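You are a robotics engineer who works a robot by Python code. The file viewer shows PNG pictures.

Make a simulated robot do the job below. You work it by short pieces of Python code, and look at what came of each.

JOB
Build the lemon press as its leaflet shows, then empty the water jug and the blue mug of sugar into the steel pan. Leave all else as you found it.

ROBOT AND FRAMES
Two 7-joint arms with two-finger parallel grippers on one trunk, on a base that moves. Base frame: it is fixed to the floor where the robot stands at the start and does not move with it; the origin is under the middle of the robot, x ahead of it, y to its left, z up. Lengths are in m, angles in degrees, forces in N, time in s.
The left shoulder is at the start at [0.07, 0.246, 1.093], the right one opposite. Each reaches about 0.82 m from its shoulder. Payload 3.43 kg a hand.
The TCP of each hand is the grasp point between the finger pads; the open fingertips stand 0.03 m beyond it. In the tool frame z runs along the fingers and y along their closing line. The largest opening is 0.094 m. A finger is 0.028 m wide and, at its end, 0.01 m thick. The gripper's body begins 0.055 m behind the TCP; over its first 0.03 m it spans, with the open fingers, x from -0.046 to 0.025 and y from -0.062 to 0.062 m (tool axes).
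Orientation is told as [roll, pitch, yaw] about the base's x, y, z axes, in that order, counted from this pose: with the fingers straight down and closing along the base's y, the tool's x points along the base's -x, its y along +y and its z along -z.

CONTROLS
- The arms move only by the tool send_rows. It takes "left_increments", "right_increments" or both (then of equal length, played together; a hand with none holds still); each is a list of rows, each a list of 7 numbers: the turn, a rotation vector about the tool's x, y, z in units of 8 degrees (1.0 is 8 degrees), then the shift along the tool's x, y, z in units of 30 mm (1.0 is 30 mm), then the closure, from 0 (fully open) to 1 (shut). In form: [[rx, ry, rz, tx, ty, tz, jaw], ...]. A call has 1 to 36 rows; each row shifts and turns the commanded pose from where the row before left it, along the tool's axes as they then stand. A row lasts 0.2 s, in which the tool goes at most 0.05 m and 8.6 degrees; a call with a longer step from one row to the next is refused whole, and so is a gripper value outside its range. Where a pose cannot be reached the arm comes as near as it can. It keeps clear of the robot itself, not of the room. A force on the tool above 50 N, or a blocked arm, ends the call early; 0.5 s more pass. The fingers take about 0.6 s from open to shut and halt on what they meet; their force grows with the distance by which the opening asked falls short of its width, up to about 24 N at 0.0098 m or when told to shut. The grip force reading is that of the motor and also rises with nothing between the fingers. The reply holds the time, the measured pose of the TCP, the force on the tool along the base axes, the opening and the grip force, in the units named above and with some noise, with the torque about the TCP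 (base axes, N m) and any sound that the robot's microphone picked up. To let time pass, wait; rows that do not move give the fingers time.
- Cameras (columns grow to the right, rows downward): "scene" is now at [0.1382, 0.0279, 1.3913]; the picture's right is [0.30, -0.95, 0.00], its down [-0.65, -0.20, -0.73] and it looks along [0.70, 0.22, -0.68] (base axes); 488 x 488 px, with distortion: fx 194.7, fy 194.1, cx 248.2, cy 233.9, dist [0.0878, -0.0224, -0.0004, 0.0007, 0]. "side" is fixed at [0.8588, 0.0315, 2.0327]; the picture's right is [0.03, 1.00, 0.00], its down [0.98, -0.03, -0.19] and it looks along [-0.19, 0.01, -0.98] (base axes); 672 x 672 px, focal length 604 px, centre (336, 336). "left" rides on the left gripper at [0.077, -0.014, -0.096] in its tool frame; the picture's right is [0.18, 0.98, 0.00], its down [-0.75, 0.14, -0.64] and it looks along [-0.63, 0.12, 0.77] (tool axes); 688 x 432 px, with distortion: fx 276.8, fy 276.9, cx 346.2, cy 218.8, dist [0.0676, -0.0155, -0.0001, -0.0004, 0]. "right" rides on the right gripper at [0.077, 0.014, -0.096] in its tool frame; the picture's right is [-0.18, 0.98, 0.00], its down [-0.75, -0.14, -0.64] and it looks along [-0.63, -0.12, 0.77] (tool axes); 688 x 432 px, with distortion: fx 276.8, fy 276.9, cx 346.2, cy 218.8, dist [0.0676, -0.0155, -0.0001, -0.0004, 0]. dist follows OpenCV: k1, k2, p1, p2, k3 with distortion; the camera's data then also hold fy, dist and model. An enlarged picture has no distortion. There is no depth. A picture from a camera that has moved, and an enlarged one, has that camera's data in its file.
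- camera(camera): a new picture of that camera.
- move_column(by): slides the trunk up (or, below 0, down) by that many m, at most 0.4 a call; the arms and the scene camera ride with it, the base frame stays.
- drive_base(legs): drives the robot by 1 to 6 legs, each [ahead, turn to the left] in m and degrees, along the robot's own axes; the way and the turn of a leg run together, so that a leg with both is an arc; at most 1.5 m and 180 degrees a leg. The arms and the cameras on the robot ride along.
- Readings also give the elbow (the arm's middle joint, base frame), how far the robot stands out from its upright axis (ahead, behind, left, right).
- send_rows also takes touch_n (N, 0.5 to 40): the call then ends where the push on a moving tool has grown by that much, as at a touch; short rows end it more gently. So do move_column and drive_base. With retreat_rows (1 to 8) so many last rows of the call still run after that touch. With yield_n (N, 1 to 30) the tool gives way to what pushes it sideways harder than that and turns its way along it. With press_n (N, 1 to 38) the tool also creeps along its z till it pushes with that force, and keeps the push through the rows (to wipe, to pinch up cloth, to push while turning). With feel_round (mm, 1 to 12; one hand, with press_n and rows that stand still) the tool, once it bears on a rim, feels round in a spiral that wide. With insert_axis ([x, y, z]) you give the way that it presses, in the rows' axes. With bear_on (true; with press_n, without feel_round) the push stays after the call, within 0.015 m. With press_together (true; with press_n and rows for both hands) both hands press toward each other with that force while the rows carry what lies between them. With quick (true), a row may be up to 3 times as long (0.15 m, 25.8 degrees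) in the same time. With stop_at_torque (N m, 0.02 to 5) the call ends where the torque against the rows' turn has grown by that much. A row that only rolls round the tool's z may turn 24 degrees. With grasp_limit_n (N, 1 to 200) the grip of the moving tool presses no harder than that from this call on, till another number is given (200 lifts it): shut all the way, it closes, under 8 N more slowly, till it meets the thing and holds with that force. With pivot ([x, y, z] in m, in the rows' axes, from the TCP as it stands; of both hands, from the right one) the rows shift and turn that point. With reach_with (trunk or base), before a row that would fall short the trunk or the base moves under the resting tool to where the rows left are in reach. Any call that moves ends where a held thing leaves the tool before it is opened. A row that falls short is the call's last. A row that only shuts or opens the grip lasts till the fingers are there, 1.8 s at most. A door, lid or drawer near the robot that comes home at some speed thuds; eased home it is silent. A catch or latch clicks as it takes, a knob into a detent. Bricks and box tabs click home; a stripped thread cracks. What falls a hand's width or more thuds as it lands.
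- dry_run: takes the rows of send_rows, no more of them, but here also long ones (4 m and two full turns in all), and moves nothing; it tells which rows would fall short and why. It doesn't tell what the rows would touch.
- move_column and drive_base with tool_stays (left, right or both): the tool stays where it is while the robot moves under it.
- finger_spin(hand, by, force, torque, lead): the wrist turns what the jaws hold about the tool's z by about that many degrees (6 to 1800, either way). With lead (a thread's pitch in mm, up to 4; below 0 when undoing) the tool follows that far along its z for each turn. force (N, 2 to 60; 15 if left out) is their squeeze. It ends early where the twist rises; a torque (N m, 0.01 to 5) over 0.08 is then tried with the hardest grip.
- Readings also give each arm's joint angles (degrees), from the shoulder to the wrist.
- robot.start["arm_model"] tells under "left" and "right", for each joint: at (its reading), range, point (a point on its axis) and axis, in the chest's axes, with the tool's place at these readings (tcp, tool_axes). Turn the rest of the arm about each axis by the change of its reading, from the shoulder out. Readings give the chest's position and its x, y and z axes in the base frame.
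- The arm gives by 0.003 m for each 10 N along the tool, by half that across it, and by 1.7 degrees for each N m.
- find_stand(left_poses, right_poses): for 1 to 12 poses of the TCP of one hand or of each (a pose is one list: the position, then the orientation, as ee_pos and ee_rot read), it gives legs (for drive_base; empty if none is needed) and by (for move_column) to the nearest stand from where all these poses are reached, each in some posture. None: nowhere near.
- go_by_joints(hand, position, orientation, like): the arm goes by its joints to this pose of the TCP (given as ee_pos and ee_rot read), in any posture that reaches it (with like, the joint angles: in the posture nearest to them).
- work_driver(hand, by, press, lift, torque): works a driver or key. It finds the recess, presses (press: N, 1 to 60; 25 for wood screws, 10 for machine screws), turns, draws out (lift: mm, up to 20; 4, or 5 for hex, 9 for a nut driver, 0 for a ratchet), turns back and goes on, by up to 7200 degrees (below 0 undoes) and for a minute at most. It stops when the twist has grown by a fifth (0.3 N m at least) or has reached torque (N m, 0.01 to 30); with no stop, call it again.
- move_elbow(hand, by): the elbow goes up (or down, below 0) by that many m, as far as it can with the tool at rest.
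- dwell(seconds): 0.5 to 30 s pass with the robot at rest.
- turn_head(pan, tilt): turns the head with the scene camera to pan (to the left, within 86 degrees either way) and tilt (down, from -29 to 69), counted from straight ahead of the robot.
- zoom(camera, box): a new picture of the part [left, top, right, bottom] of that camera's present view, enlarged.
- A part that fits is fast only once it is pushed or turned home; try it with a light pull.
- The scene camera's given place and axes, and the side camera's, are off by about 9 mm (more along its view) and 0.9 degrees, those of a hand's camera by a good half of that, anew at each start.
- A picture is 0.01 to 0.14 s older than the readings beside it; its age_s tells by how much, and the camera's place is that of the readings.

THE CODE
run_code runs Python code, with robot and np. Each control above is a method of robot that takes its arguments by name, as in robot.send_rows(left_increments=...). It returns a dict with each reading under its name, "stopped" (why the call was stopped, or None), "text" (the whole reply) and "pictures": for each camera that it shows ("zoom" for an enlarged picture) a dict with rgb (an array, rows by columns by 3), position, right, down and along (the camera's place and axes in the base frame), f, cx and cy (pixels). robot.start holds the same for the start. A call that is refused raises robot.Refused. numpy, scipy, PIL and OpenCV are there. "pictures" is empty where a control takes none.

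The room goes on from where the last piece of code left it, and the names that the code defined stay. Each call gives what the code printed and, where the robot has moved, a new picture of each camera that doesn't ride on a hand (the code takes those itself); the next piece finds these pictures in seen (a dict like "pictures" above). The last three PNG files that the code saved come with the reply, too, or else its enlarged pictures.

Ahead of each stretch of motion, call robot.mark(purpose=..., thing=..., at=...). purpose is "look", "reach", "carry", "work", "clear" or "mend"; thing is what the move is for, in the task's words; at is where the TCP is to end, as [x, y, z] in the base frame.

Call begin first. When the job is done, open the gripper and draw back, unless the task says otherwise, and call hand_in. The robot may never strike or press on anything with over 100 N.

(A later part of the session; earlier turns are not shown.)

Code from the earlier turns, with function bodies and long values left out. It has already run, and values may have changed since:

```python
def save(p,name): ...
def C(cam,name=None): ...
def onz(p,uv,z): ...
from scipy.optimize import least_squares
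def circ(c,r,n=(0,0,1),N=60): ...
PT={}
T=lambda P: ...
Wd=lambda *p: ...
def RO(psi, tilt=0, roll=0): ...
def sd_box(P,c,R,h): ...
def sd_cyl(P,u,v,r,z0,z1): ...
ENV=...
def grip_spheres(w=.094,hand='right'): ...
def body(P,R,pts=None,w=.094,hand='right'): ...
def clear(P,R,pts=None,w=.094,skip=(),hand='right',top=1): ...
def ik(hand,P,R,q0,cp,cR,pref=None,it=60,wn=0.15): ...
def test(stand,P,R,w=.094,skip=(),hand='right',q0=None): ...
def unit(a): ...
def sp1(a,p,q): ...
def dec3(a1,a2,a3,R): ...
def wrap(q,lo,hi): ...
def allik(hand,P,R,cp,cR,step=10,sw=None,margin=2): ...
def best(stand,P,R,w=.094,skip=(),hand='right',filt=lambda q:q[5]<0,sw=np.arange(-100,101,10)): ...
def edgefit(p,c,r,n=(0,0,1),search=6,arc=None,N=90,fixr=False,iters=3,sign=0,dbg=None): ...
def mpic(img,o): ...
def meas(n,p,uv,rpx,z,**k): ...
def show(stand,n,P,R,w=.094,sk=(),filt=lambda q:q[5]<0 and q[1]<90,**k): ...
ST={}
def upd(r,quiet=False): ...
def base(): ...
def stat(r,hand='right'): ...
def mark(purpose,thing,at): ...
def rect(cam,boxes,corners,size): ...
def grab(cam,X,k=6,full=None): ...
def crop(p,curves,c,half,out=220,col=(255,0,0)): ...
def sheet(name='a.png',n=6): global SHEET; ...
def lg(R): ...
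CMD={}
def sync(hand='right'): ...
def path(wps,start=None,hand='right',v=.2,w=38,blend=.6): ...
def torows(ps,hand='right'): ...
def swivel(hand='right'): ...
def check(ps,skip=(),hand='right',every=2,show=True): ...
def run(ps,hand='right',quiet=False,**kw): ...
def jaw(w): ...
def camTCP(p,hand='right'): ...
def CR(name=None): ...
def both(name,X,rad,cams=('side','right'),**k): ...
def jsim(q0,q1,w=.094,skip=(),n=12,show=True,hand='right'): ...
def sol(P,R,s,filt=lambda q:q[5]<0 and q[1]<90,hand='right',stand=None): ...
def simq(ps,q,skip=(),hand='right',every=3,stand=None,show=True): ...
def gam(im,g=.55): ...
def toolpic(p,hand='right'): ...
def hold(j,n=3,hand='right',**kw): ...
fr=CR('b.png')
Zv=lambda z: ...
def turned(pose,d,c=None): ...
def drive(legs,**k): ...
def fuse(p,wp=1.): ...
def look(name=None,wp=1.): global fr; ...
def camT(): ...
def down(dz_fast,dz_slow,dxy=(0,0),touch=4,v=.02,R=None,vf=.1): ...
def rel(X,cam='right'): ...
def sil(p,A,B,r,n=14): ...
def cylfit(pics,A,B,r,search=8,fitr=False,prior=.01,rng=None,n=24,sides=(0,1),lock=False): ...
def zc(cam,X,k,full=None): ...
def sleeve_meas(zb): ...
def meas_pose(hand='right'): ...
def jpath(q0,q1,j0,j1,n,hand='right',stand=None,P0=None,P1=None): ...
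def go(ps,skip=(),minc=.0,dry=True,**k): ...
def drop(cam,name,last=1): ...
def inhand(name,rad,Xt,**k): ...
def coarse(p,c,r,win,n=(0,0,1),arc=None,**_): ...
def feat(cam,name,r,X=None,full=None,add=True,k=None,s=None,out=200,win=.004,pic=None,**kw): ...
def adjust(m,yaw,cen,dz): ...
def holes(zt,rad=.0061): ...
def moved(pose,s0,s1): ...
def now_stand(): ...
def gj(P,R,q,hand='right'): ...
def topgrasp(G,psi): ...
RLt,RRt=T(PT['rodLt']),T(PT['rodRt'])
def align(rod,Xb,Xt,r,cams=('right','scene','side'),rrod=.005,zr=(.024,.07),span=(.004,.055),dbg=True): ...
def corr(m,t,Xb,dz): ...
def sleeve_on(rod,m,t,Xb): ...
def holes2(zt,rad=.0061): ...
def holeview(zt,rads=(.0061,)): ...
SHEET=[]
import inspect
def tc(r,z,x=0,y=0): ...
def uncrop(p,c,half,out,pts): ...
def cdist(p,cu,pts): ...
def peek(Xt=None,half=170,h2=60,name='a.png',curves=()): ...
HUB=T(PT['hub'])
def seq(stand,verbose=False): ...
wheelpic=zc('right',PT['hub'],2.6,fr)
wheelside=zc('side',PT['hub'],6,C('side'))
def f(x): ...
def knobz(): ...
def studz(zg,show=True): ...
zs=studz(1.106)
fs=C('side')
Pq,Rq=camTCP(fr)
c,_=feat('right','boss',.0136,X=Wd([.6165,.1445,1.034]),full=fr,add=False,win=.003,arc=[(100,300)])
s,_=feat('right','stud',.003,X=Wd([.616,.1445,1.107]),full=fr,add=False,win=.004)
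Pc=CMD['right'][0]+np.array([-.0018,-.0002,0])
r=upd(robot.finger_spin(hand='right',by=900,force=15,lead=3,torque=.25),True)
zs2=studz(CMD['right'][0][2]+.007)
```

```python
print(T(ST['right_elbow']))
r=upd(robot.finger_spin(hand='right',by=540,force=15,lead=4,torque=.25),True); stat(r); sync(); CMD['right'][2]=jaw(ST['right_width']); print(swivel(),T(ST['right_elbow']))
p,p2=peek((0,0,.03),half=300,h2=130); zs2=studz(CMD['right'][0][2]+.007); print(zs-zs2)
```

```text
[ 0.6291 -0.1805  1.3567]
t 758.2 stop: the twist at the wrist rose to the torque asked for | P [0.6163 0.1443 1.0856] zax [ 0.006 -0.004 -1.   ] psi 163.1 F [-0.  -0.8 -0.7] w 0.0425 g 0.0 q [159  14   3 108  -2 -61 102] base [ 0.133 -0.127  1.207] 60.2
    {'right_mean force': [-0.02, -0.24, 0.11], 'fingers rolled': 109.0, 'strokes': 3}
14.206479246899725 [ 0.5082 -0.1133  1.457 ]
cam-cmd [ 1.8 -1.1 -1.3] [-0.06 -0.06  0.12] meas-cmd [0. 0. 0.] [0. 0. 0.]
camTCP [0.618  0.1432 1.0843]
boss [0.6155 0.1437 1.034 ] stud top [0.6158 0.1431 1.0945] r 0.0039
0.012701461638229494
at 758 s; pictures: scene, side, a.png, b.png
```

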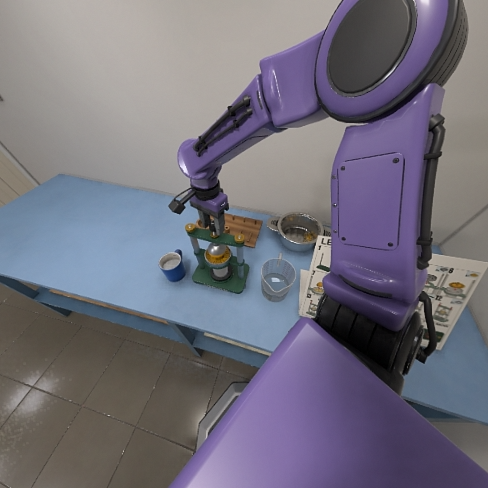

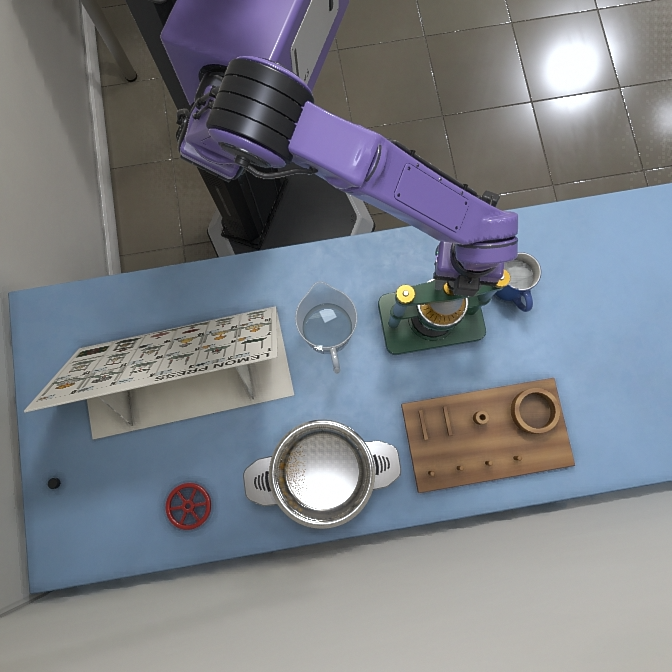

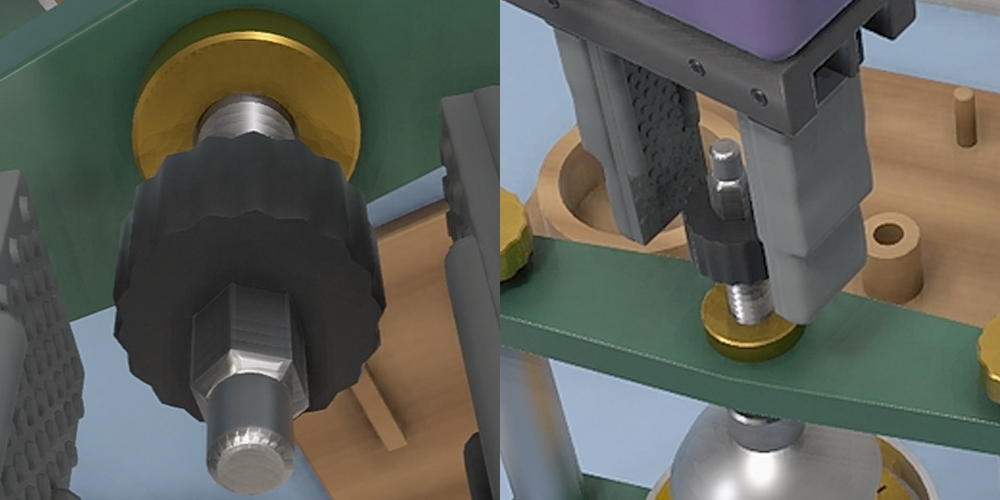

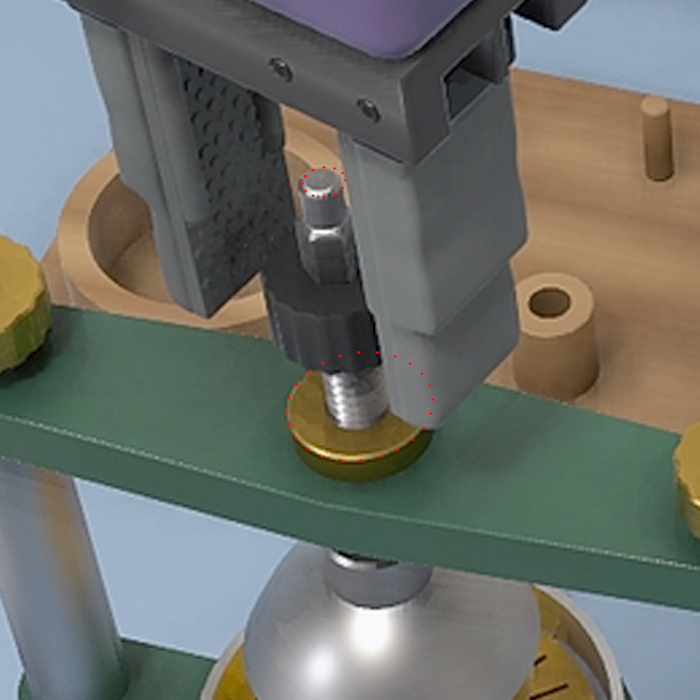

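```python
for k,v in list(globals().items()):
    if isinstance(v,dict) and 'rgb' in v: print(k,v['rgb'].shape,np.round(T(v['position']),2),round(v['f']))
    elif isinstance(v,np.ndarray) and v.ndim==3: print('arr',k,v.shape)
    elif isinstance(v,(list,dict)) and len(v)>0 and any(isinstance(x,dict) and 'rgb' in x for x in (v.values() if isinstance(v,dict) else v)): print('coll',k,len(v))
import os; print(os.listdir('.'))
```

```text
coll seen 2
p (433, 688, 3) [0.54 0.18 1.19] 950
side (672, 672, 3) [ 0.86 -0.08  2.03] 604
scene0 (488, 488, 3) [0.14 0.01 1.39] 195
arr m1 (840, 1344, 3)
arr m2 (1140, 1344, 3)
arr m3 (780, 1344, 3)
sA (488, 488, 3) [0.14 0.01 1.39] 1162
sB (488, 488, 3) [0.14 0.01 1.39] 1166
sC (488, 488, 3) [0.14 0.01 1.39] 766
arr m4 (1020, 1080, 3)
arr m5 (840, 1020, 3)
arr m6 (780, 1050, 3)
sD (488, 488, 3) [0.14 0.01 1.39] 355
sE (672, 672, 3) [ 0.86 -0.08  2.03] 2029
sF (488, 488, 3) [0.14 0.01 1.39] 387
pr (432, 688, 3) [ 0.26 -0.11  1.12] 277
pl (432, 688, 3) [0.26 0.51 1.09] 277
rA (433, 688, 3) [ 0.26 -0.11  1.12] 528
rB (433, 688, 3) [ 0.26 -0.11  1.12] 676
g1 (672, 672, 3) [ 0.86 -0.08  2.03] 4058
g2 (672, 672, 3) [ 0.86 -0.08  2.03] 4058
sG (488, 488, 3) [0.14 0.01 1.39] 1140
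sH (488, 488, 3) [0.14 0.01 1.39] 495
sc (672, 672, 3) [ 0.85 -0.09  2.03] 604
M1 (840, 1344, 3) [ 0.85 -0.09  2.03] 3623
M2 (1140, 1344, 3) [ 0.85 -0.09  2.03] 3623
M3 (780, 1344, 3) [ 0.85 -0.09  2.03] 3623
M4 (1020, 1080, 3) [ 0.85 -0.09  2.03] 3623
M5 (840, 1020, 3) [ 0.85 -0.09  2.03] 3623
M6 (780, 1050, 3) [ 0.85 -0.09  2.03] 3623
arr im (866, 600, 3)
fr (432, 688, 3) [0.55 0.18 1.18] 277
fs (672, 672, 3) [ 0.86 -0.08  2.03] 604
zl (433, 688, 3) [ 0.63 -0.66  0.98] 674
zr (433, 688, 3) [ 0.63 -0.66  0.98] 672
tl (433, 688, 3) [ 0.08  0.   -0.1 ] 674
tr (433, 688, 3) [ 0.08  0.   -0.1 ] 672
p2 (488, 488, 3) [ 0.25 -0.06  1.49] 1169
q_ (1020, 1080, 3) [ 0.85 -0.09  2.03] 3623
coll Zs 8
coll pics 2
pa (433, 688, 3) [0.54 0.24 1.16] 1721
pb (488, 488, 3) [ 0.2  -0.01  1.49] 1175
fr_ref (432, 688, 3) [ 0.8  -0.51  0.91] 277
arr im1 (700, 700, 3)
ps_ (672, 672, 3) [ 0.85 -0.09  2.03] 3623
arr im2 (700, 700, 3)
pp (488, 488, 3) [ 0.2  -0.01  1.49] 1171
pc (672, 672, 3) [ 0.85 -0.09  2.03] 3623
pz (672, 672, 3) [ 0.85 -0.09  2.03] 1510
wheelpic (433, 688, 3) [ 0.82 -0.28  0.95] 728
wheelside (672, 672, 3) [ 0.85 -0.09  2.03] 3623
pk (433, 688, 3) [0.54 0.13 1.23] 1672
pk2 (488, 488, 3) [ 0.25 -0.06  1.49] 1170
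['now.json', '.link', 'r.png', 'leaf.png', '.new', 'a.png', '.mark', 'c.png', '.shown', 'z3.png', 'z1.png', 'n.png', 'l.png', 'printed.txt', 'pics', 'z2.png', 'b.png']
at 758 s; pictures: none, as the robot has not moved
```

View leaf.png

```text
The path leaf.png is not an absolute path, it should start with `/`. Maybe you meant /leaf.png?
```

```python
from PIL import Image
print(os.getcwd(), Image.open('leaf.png').size)
save(np.array(Image.open('leaf.png').convert('RGB')),'a.png')
```

```text
/workdir/runs/start0 (1800, 1100)
at 758 s; pictures: a.png
```

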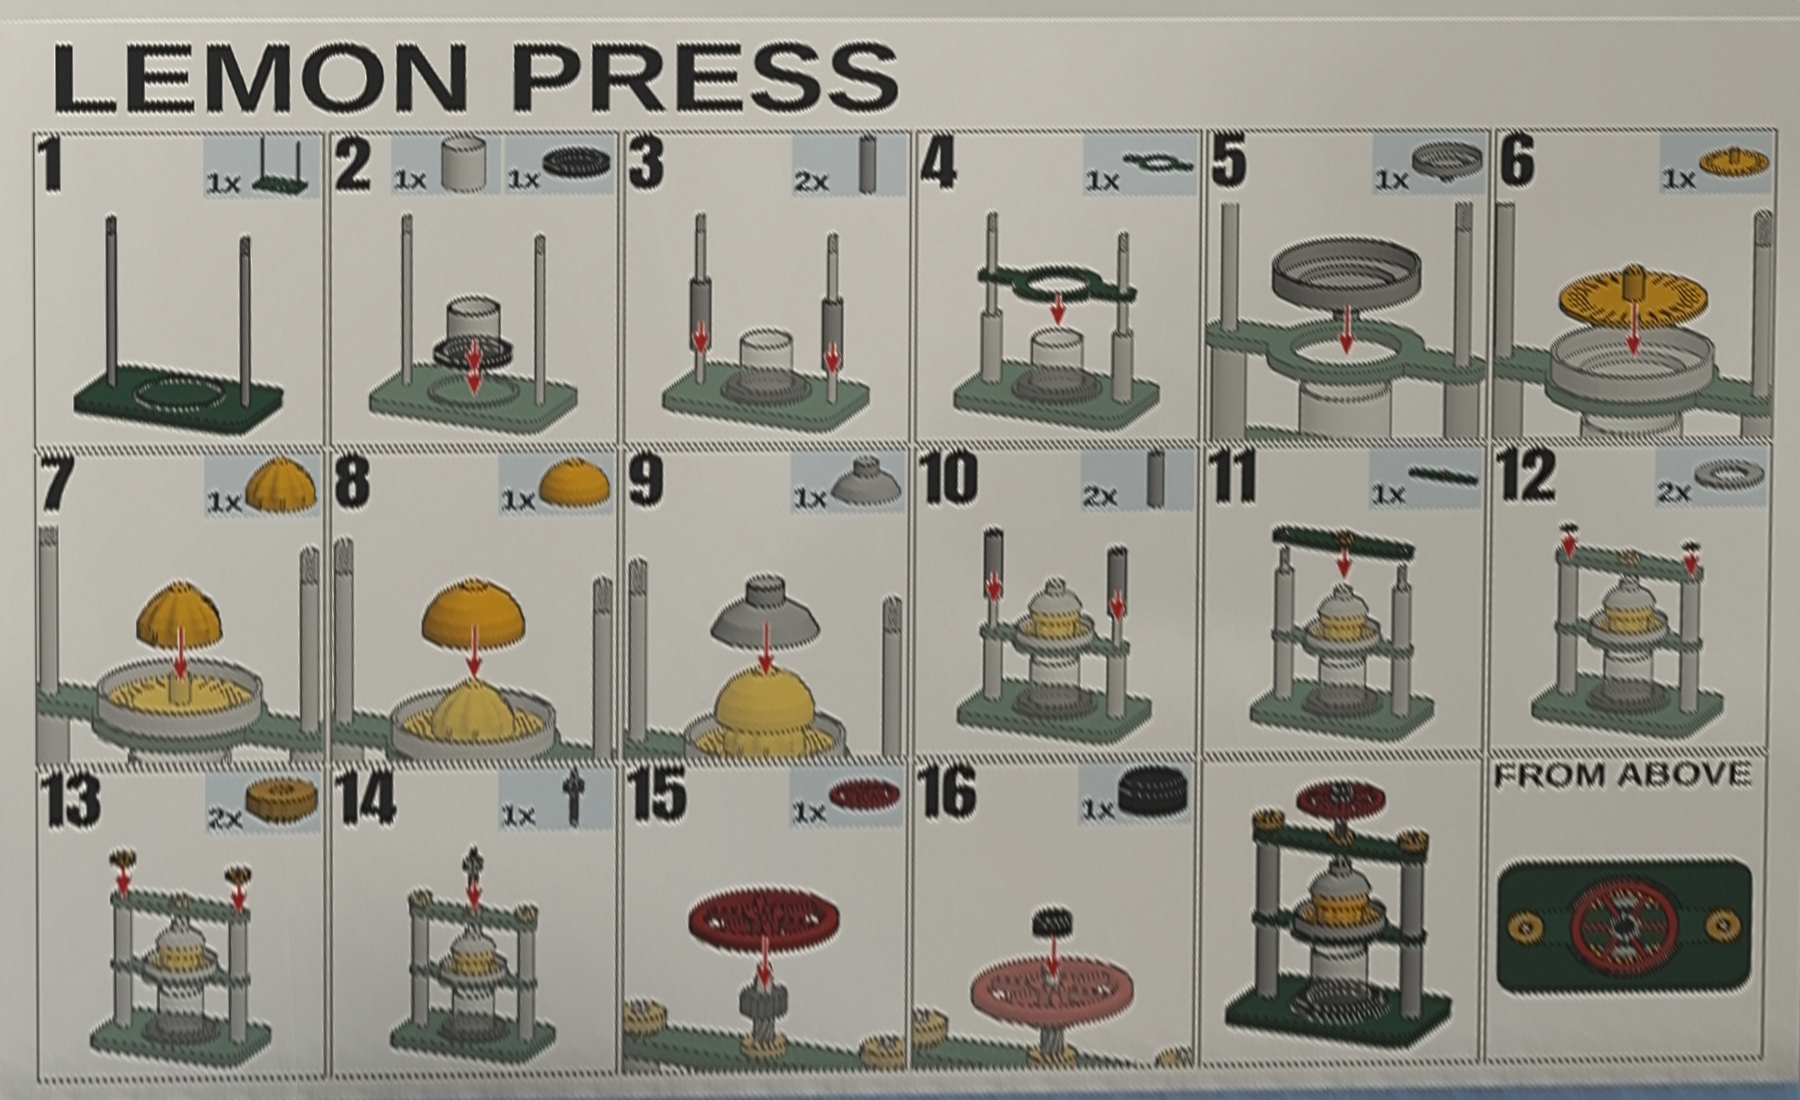

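```python
Pq,Rq=camTCP(fr); HX=np.array([.616,.144,1.082]); hexpic=zc('right',Wd(HX),6,fr); hexsc=zc('scene',Wd(HX),6,C('scene'))
save(np.vstack([np.hstack([gam(crop(hexpic,[],Wd(HX),200,700),.55),gam(crop(hexsc,[],Wd(HX),40,700),.6)]),np.hstack([gam(crop(wheelpic,[],PT['hub'],60,700),.6),gam(crop(wheelside,[],PT['hub'],45,700),.7)])]),'a.png')
```

```text
at 758 s; pictures: a.png
```

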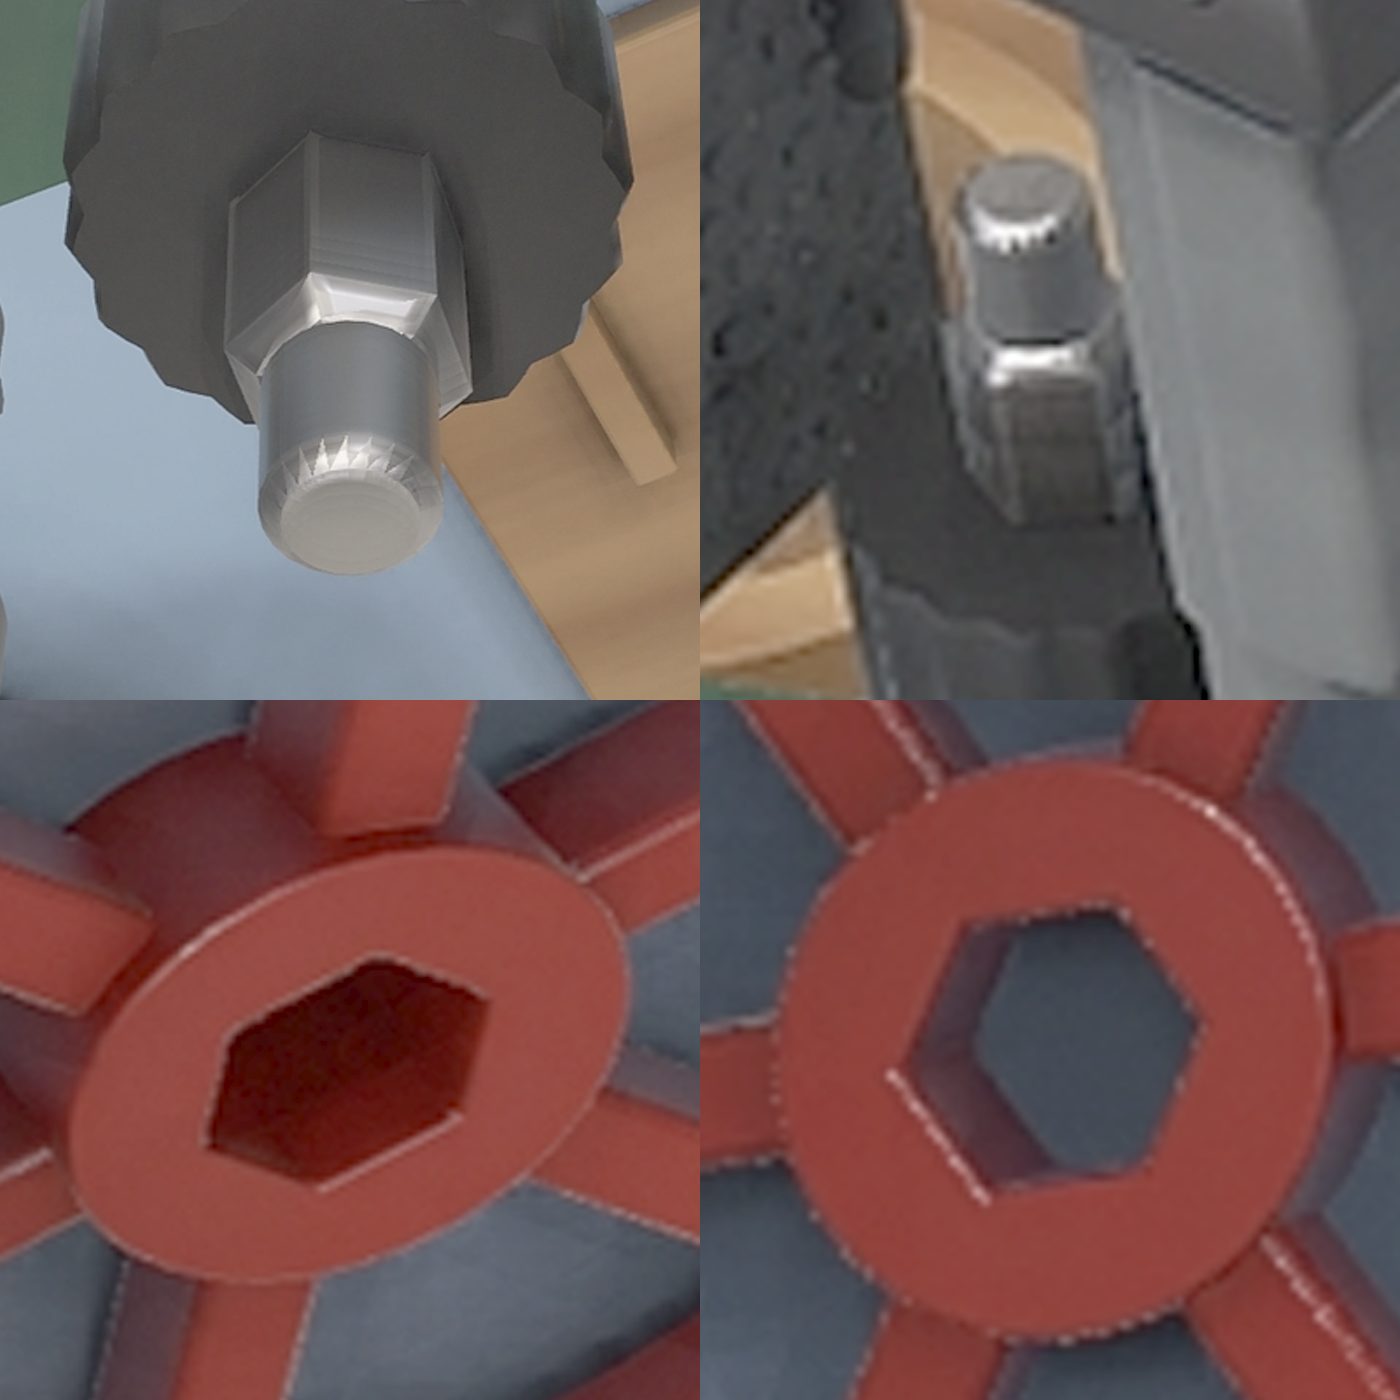

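```python
def hexfit(pic,c,half,pts,z):
    X=np.array([T(onz(pic,t,z)) for t in uncrop(pic,c,half,700,pts)])[:,:2]
    best_=None
    for sg in (1,-1):
        def f(x): a=x[3]+sg*np.arange(len(X))*np.pi/3; return (np.c_[np.cos(a),np.sin(a)]*x[2]+x[:2]-X).ravel()
        for a0 in (0,2,4):
            so=least_squares(f,[*X.mean(0),.006,a0],bounds=([-9,-9,0,-9],[9,9,1,9]),x_scale=[1e-3,1e-3,1e-3,.1])
            if best_ is None or so.cost<best_.cost: best_=so
    x=best_.x; print('centre',x[:2],'Rc %.2f AF %.2f'%(x[2]*1000,x[2]*1732),'corner az %.1f'%(np.degrees(x[3])%60),'res',np.abs(best_.fun).max().round(5)); return x
hexfit(hexpic,Wd(HX),200,[(224,351),(308,273),(438,295),(473,391)],1.0825)
hexfit(hexpic,Wd(HX),200,[(230,203),(310,131),(429,152),(464,242)],1.0715)
hexfit(wheelpic,PT['hub'],60,[(225,338),(378,253),(496,297),(467,413),(318,491),(203,447)],.7915)
hexfit(wheelside,PT['hub'],45,[(263,219),(425,203),(510,330),(448,475),(288,502),(190,372)],.7915)
for pic in (wheelpic,wheelside):
    for z in (.7855,):
        c,rr,e=edgefit(pic,Wd([HUB[0],HUB[1],z]),.044,search=8); print(T(c),rr,e)
for z in (.7895,.7915,.7935):
    print(z,[ (T(c)[:2].round(4),round(rr,4)) for c,rr,e in [edgefit(pic,Wd([HUB[0],HUB[1],z]),.0118,search=8) for pic in (wheelpic,wheelside)]])
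# knob top height relative to stud
print([T(onz(hexpic,t,1.0715)) for t in uncrop(hexpic,Wd(HX),200,700,[(310,131)])])
```

```text
centre [0.6168 0.1436] Rc 5.72 AF 9.91 corner az 51.2 res 5e-05
centre [0.6165 0.1437] Rc 5.63 AF 9.76 corner az 51.1 res 0.0001
centre [ 0.9111 -0.4061] Rc 6.56 AF 11.36 corner az 29.9 res 0.00024
centre [ 0.9114 -0.4049] Rc 6.73 AF 11.66 corner az 27.9 res 0.00026
[ 0.9098 -0.4039  0.7855] 0.04455987020900148 0.42224742761436945
[ 0.9115 -0.4058  0.7855] 0.044915851705199426 0.16291331031682385
0.7895 [(array([ 0.9122, -0.4076]), np.float64(0.012)), (array([ 0.9114, -0.4055]), np.float64(0.0119))]
0.7915 [(array([ 0.911, -0.406]), np.float64(0.0119)), (array([ 0.9112, -0.405 ]), np.float64(0.0119))]
0.7935 [(array([ 0.9098, -0.4045]), np.float64(0.0117)), (array([ 0.9112, -0.4045]), np.float64(0.0118))]
[array([0.611 , 0.1446, 1.0715])]
at 758 s; pictures: none, as the robot has not moved
```

```python
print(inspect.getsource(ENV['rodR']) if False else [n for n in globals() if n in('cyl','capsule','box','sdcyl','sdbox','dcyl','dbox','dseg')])
def vcyl(c,r,z0,z1):
    c=np.array(c[:2],float)
    def g(X):
        a=np.linalg.norm(X[:,:2]-c,axis=1)-r; b=np.maximum(z0-X[:,2],X[:,2]-z1)
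        return np.where((a<0)&(b<0),np.maximum(a,b),np.hypot(np.maximum(a,0),np.maximum(b,0)))
    return g
ENV['spindle']=vcyl((.6165,.144),.014,1.03,1.095); ENV['nutR']=vcyl(RRt,.016,1.02,1.046); ENV['nutL']=vcyl(RLt,.016,1.02,1.046)
HUB=np.array([.9113,-.4052,.7917])
Pc=CMD['right'][0].copy()
for psi in (90,60):
  ps=path([((Pc[0],Pc[1],1.14),RO(163),None,.12),((.70,.02,1.14),RO(125),jaw(.07)),((.83,-.22,1.10),RO(psi),0.),((.895,-.38,1.0),None,None),((HUB[0],HUB[1],.90),None,None),((HUB[0],HUB[1],.845),None,None,.1)],v=.22)
  q=simq(ps,ST['right_joint angles'],skip=('table','spindle'),every=2)
  print(robot.dry_run(right_increments=torows(ps[:36]))['text'])
```

```text
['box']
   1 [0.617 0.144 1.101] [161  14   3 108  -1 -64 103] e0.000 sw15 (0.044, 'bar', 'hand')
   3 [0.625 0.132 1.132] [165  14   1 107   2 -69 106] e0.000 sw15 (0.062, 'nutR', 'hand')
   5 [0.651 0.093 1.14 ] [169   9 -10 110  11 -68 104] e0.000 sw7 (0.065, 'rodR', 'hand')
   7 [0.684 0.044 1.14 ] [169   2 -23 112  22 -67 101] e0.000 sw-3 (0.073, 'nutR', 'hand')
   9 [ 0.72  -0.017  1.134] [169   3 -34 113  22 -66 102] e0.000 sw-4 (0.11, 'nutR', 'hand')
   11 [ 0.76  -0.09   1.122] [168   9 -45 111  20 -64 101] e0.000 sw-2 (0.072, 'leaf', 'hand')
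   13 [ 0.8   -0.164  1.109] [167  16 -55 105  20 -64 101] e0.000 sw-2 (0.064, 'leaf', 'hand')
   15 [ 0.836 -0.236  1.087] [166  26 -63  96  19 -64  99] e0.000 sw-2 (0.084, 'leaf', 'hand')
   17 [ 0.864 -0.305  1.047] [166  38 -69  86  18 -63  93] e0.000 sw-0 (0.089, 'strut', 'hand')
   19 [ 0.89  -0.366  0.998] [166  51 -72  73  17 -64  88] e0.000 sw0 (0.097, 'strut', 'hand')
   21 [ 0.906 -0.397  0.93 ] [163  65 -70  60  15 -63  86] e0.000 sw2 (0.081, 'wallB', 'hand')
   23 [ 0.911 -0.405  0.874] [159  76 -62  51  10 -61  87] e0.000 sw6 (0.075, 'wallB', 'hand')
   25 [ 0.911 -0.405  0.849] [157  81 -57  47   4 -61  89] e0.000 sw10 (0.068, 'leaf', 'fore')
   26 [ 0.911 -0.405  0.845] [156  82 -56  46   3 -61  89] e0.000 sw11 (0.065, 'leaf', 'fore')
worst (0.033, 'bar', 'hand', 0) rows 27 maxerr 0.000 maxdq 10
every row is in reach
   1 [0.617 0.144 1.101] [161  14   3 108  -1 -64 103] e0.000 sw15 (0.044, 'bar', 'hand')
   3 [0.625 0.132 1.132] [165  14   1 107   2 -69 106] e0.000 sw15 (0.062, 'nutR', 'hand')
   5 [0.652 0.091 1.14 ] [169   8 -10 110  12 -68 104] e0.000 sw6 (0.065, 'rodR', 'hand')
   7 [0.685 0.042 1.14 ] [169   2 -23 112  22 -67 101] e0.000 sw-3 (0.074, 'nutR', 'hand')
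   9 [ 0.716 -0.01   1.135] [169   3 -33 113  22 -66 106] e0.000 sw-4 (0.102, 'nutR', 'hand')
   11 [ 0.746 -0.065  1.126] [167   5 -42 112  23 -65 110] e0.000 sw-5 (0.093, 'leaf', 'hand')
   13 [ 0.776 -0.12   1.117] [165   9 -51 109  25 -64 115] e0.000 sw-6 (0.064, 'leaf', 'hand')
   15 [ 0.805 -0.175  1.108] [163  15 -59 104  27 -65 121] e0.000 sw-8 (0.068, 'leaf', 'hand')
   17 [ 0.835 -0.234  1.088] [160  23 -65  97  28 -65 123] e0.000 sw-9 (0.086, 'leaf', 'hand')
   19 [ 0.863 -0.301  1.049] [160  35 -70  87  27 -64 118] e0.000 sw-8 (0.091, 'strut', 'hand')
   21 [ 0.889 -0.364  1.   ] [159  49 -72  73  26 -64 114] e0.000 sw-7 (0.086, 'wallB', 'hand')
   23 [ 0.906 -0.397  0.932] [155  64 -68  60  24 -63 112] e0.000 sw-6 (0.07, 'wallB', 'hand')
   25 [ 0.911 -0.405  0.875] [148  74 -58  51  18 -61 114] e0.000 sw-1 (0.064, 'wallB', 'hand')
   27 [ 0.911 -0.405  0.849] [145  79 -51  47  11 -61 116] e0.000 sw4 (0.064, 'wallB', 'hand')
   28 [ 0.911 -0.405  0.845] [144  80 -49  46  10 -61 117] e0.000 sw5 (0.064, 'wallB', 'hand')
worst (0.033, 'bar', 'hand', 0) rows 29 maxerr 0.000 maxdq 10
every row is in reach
at 758 s; pictures: scene, side
```

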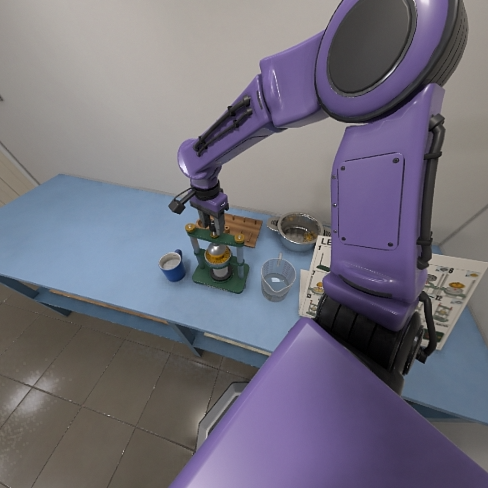

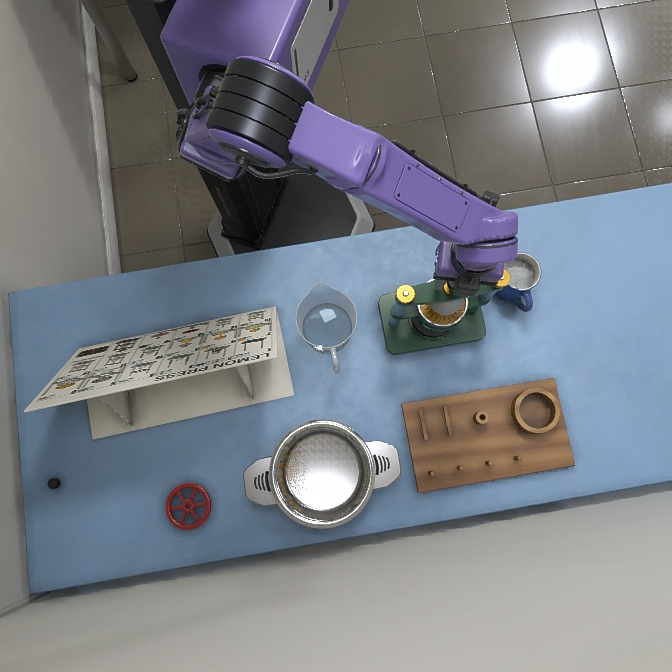

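```python
mark('reach','handwheel',(HUB[0],HUB[1],.8115))
ps=path([((Pc[0],Pc[1],1.146),RO(163),None,.12),((.70,.02,1.14),RO(125),jaw(.07)),((.83,-.22,1.10),RO(90),0.),((.895,-.38,1.0),None,None),((HUB[0],HUB[1],.90),None,None),((HUB[0],HUB[1],.835),None,None,.1)],v=.22)
r=go(ps,skip=('table','spindle'))
look('a.png'); Pq,Rq=camTCP(fr); print(Pq); SHEET.clear()
c,_=feat('right','hub',.0119,X=Wd(HUB),full=fr,add=False,win=.004,out=400)
c2,r2=feat('right','rim',.0445,X=Wd([HUB[0],HUB[1],.7855]),full=fr,add=False,win=.004,out=400)
dW=T(c)-Pq; print(dW,T(c2)-Pq)
sheet('b.png')
```

```text
worst (0.033, 'bar', 'hand', 0) rows 27 maxerr 0.000 maxdq 10
t 764.1 stop: None | P [ 0.9132 -0.4037  0.8364] zax [-0.     0.003 -1.   ] psi 90.4 F [ 0.5 -0.5  0.5] w 0.0915 g 0.1 q [125  81 -33  43  15 -62  85] base [ 0.134 -0.127  1.208] 60.0
    {"right joints allow a turn about the tool's z of": [90.0, -260.0]}
    err mm [1.9 1.5 1.4] deg 0.40 swivel 2
cam-cmd [3.  0.3 0.4] [0.26 0.01 0.41] meas-cmd [1.9 1.5 1.4] [0.2  0.   0.35]
[ 0.9143 -0.4049  0.8354]
right hub [ 0.9119 -0.4054  0.7917] d [ 0.6 -0.2] D 23.6 e 0.38
right rim [ 0.9112 -0.4096  0.7855] d [-0.1 -4.4] D 89.0 e 0.56
[-0.0024 -0.0006 -0.0437] [-0.0031 -0.0048 -0.0499]
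at 764 s; pictures: scene, side, a.png, b.png
```

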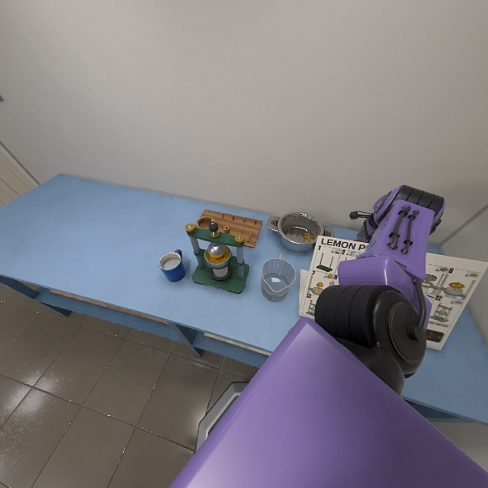

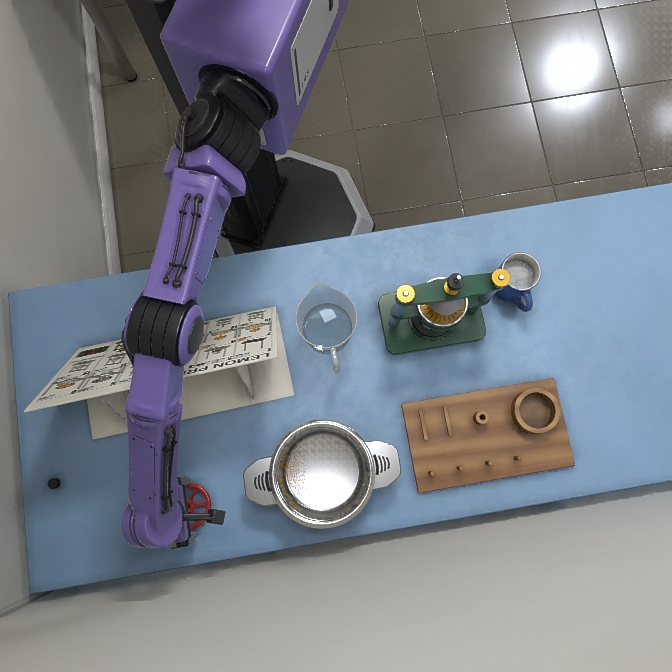

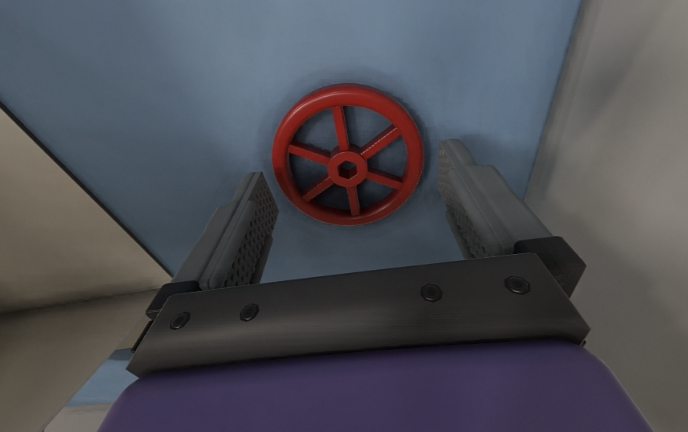

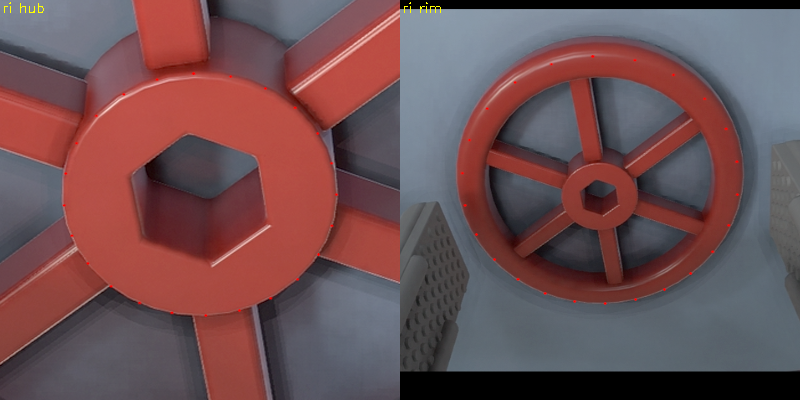

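```python
Pc=CMD['right'][0]+np.array([-.0021,-.0005,0]); print(CMD['right'][2])
r=run(path([((Pc[0],Pc[1],.824),None,0.)],v=.025,blend=0))
look('a.png'); Pq,Rq=camTCP(fr); print(Pq); SHEET.clear()
c,_=feat('right','hub',.0119,X=Wd(HUB),full=fr,add=False,win=.004,out=400); print(T(c)-Pq)
save(np.zeros((4,4,3),np.uint8),'n.png')
```

```text
0.0
t 765.3 stop: None | P [ 0.9118 -0.4041  0.8245] zax [ 0.002  0.004 -1.   ] psi 90.3 F [-0.9  0.3 -0.3] w 0.0915 g 0.0 q [120  84 -24  41   8 -61  87] base [ 0.134 -0.127  1.208] 60.2
    {"right joints allow a turn about the tool's z of": [90.0, -260.0]}
    err mm [0.9 1.  0.5] deg 0.15 swivel 7
cam-cmd [ 2.1 -1.1 -1.8] [ 0.08 -0.07  0.16] meas-cmd [0.9 1.  0.5] [ 0.05 -0.1   0.1 ]
[ 0.913  -0.4062  0.8222]
right hub [ 0.9121 -0.4056  0.7917] d [ 0.8 -0.4] D 23.5 e 0.27
[-0.0008  0.0006 -0.0305]
at 765 s; pictures: scene, side, a.png
```

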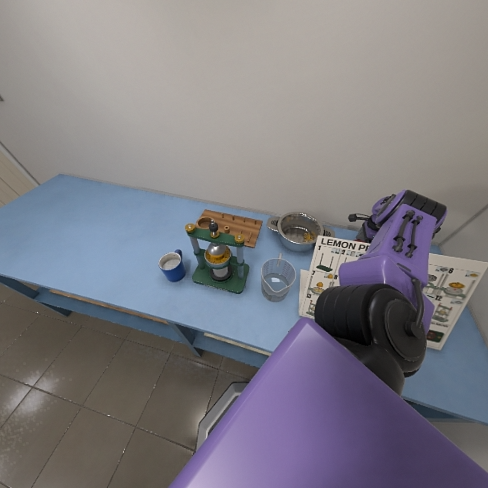

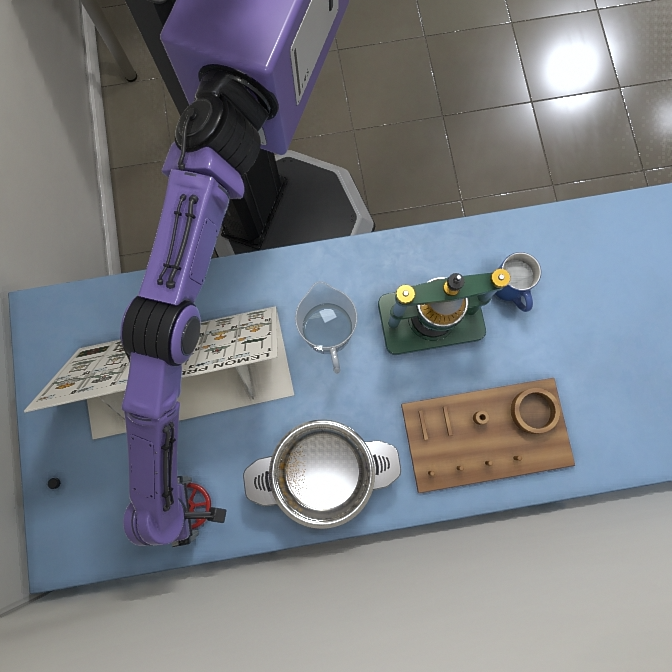

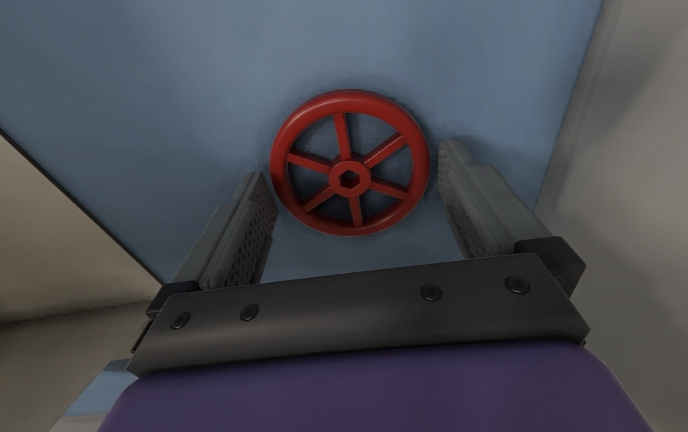

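```python
Pc=CMD['right'][0]+np.array([-.0005,0,0])
r=run(path([((Pc[0],Pc[1],.8105),None,0.)],v=.012,blend=0),touch_n=3)
look('a.png'); Pq,Rq=camTCP(fr); print(Pq); SHEET.clear()
c,_=feat('right','hub',.0119,X=Wd(HUB),full=fr,add=False,win=.004,out=400); print(T(c)-Pq)
```

```text
t 766.4 stop: stopped in row 3 (right hand): the force on the tool changed by as much as was asked; the commanded pose now lies on the row's line, as far along as the tool got | P [ 0.9111 -0.4045  0.8225] zax [-0.002  0.003 -1.   ] psi 90.4 F [-0.4  0.5  0.7] w 0.0916 g 0.3 q [120  84 -22  41   7 -61  87] base [ 0.133 -0.127  1.208] 60.2
    {"right joints allow a turn about the tool's z of": [90.0, -260.0], 'stopped in row 3 (right hand)': "the force on the tool changed by as much as was asked; the commanded pose now lies on the row's line, as far along as the tool got"}
    err mm [-0.2  0.6 12. ] deg 0.16 swivel 8
    resynced
cam-cmd [ 1.1 -1.6 -1. ] [-0.   -0.07  0.17] meas-cmd [0. 0. 0.] [0. 0. 0.]
[ 0.9123 -0.4061  0.8215]
right hub [ 0.9121 -0.4057  0.7917] d [ 0.8 -0.5] D 23.6 e 0.34
[-0.0001  0.0004 -0.0298]
at 766 s; pictures: scene, side, a.png
```

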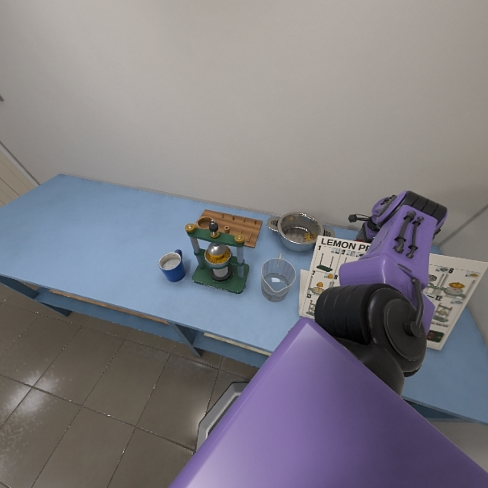

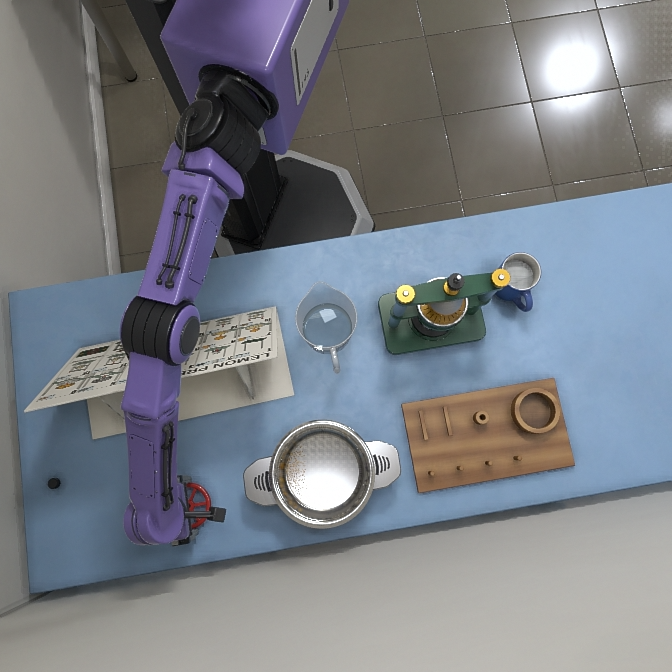

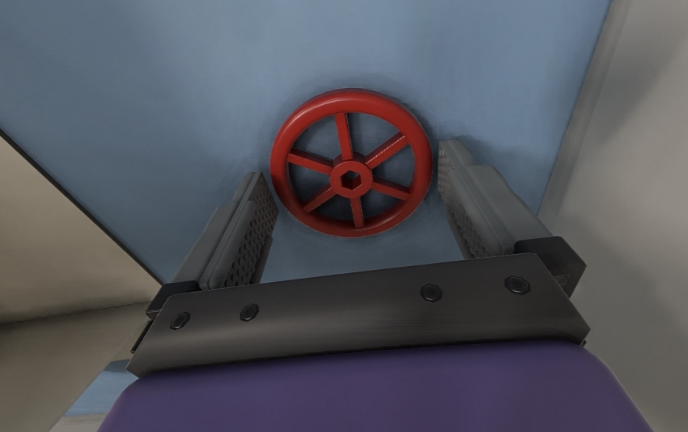

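```python
mark('mend','handwheel',(HUB[0],HUB[1],.8115))
Pc,Rc,_=CMD['right']; Pu=Pc+Zv(.002)
r=run([(Pu,Rc,0.),(Pu,Rc,.10),(Pu,Rc,0.)])
look('a.png'); Pq,Rq=camTCP(fr); print(Pq); SHEET.clear()
c,_=feat('right','hub',.0119,X=Wd(HUB),full=fr,add=False,win=.004,out=400); print(T(c)-Pq)
```

```text
t 767.4 stop: None | P [ 0.912  -0.4046  0.8246] zax [ 0.     0.003 -1.   ] psi 89.9 F [0.3 0.1 0.5] w 0.0938 g 0.0 q [120  84 -23  41   8 -62  87] base [ 0.134 -0.127  1.208] 60.2
    {'right_mean force': [-0.09, 0.26, -0.18], "right joints allow a turn about the tool's z of": [90.0, -260.0]}
    err mm [0.5 0.4 0.4] deg 0.46 swivel 7
cam-cmd [ 0.6 -1.3  0.4] [-0.06  0.01 -0.4 ] meas-cmd [0.5 0.4 0.4] [ 0.   -0.08 -0.46]
[ 0.9121 -0.4064  0.8245]
right hub [ 0.9106 -0.4066  0.7917] d [-0.7 -1.4] D 23.6 e 0.51
[-0.0015 -0.0002 -0.0328]
at 767 s; pictures: scene, side, a.png
```

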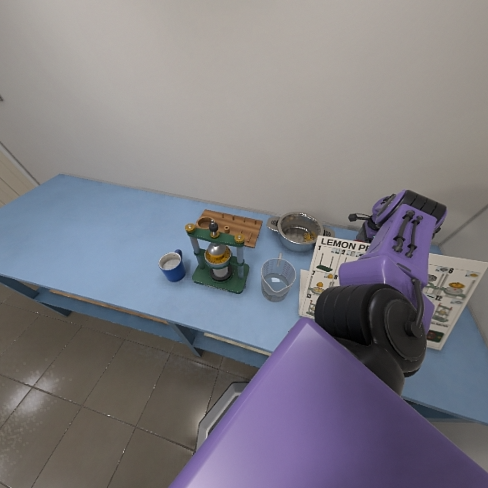

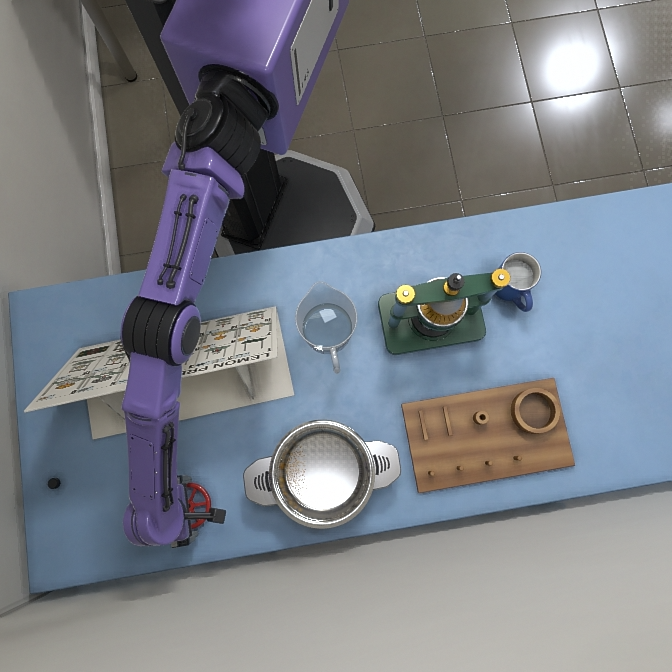

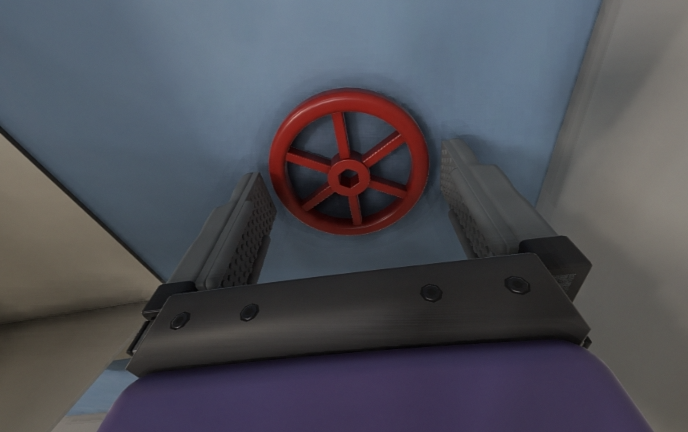

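```python
mark('reach','handwheel',(HUB[0],HUB[1],.8115))
Pc=CMD['right'][0]+np.array([-.001,0,0])
r=run([(Pc-Zv(.0005),Rc,0.)]+path([((Pc[0],Pc[1],.8105),None,0.)],start=(Pc-Zv(.0005),Rc,0.),v=.012,blend=0),touch_n=3.5)
look('a.png'); Pq,Rq=camTCP(fr); print(Pq); SHEET.clear()
c,_=feat('right','hub',.0119,X=Wd(HUB),full=fr,add=False,win=.004,out=400); print(T(c)-Pq)
```

```text
t 769.7 stop: None | P [ 0.9114 -0.4042  0.8094] zax [ 0.002  0.004 -1.   ] psi 90.4 F [-0.3  0.   1.4] w 0.0937 g 0.0 q [106  86  -4  40   1 -62  89] base [ 0.135 -0.126  1.204] 60.2
    {"right joints allow a turn about the tool's z of": [90.0, -260.0]}
    err mm [ 0.5  1.1 -1.1] deg 0.18 swivel 13
cam-cmd [-0.7 -0.8  0.1] [0.07 0.01 0.06] meas-cmd [ 0.5  1.1 -1.1] [ 0.   -0.18  0.04]
[ 0.9101 -0.4061  0.8106]
right hub [ 0.9102 -0.4068  0.7917] d [-1.1 -1.6] D 23.7 e 0.50
[ 0.0001 -0.0007 -0.0189]
at 770 s; pictures: scene, side, a.png
```

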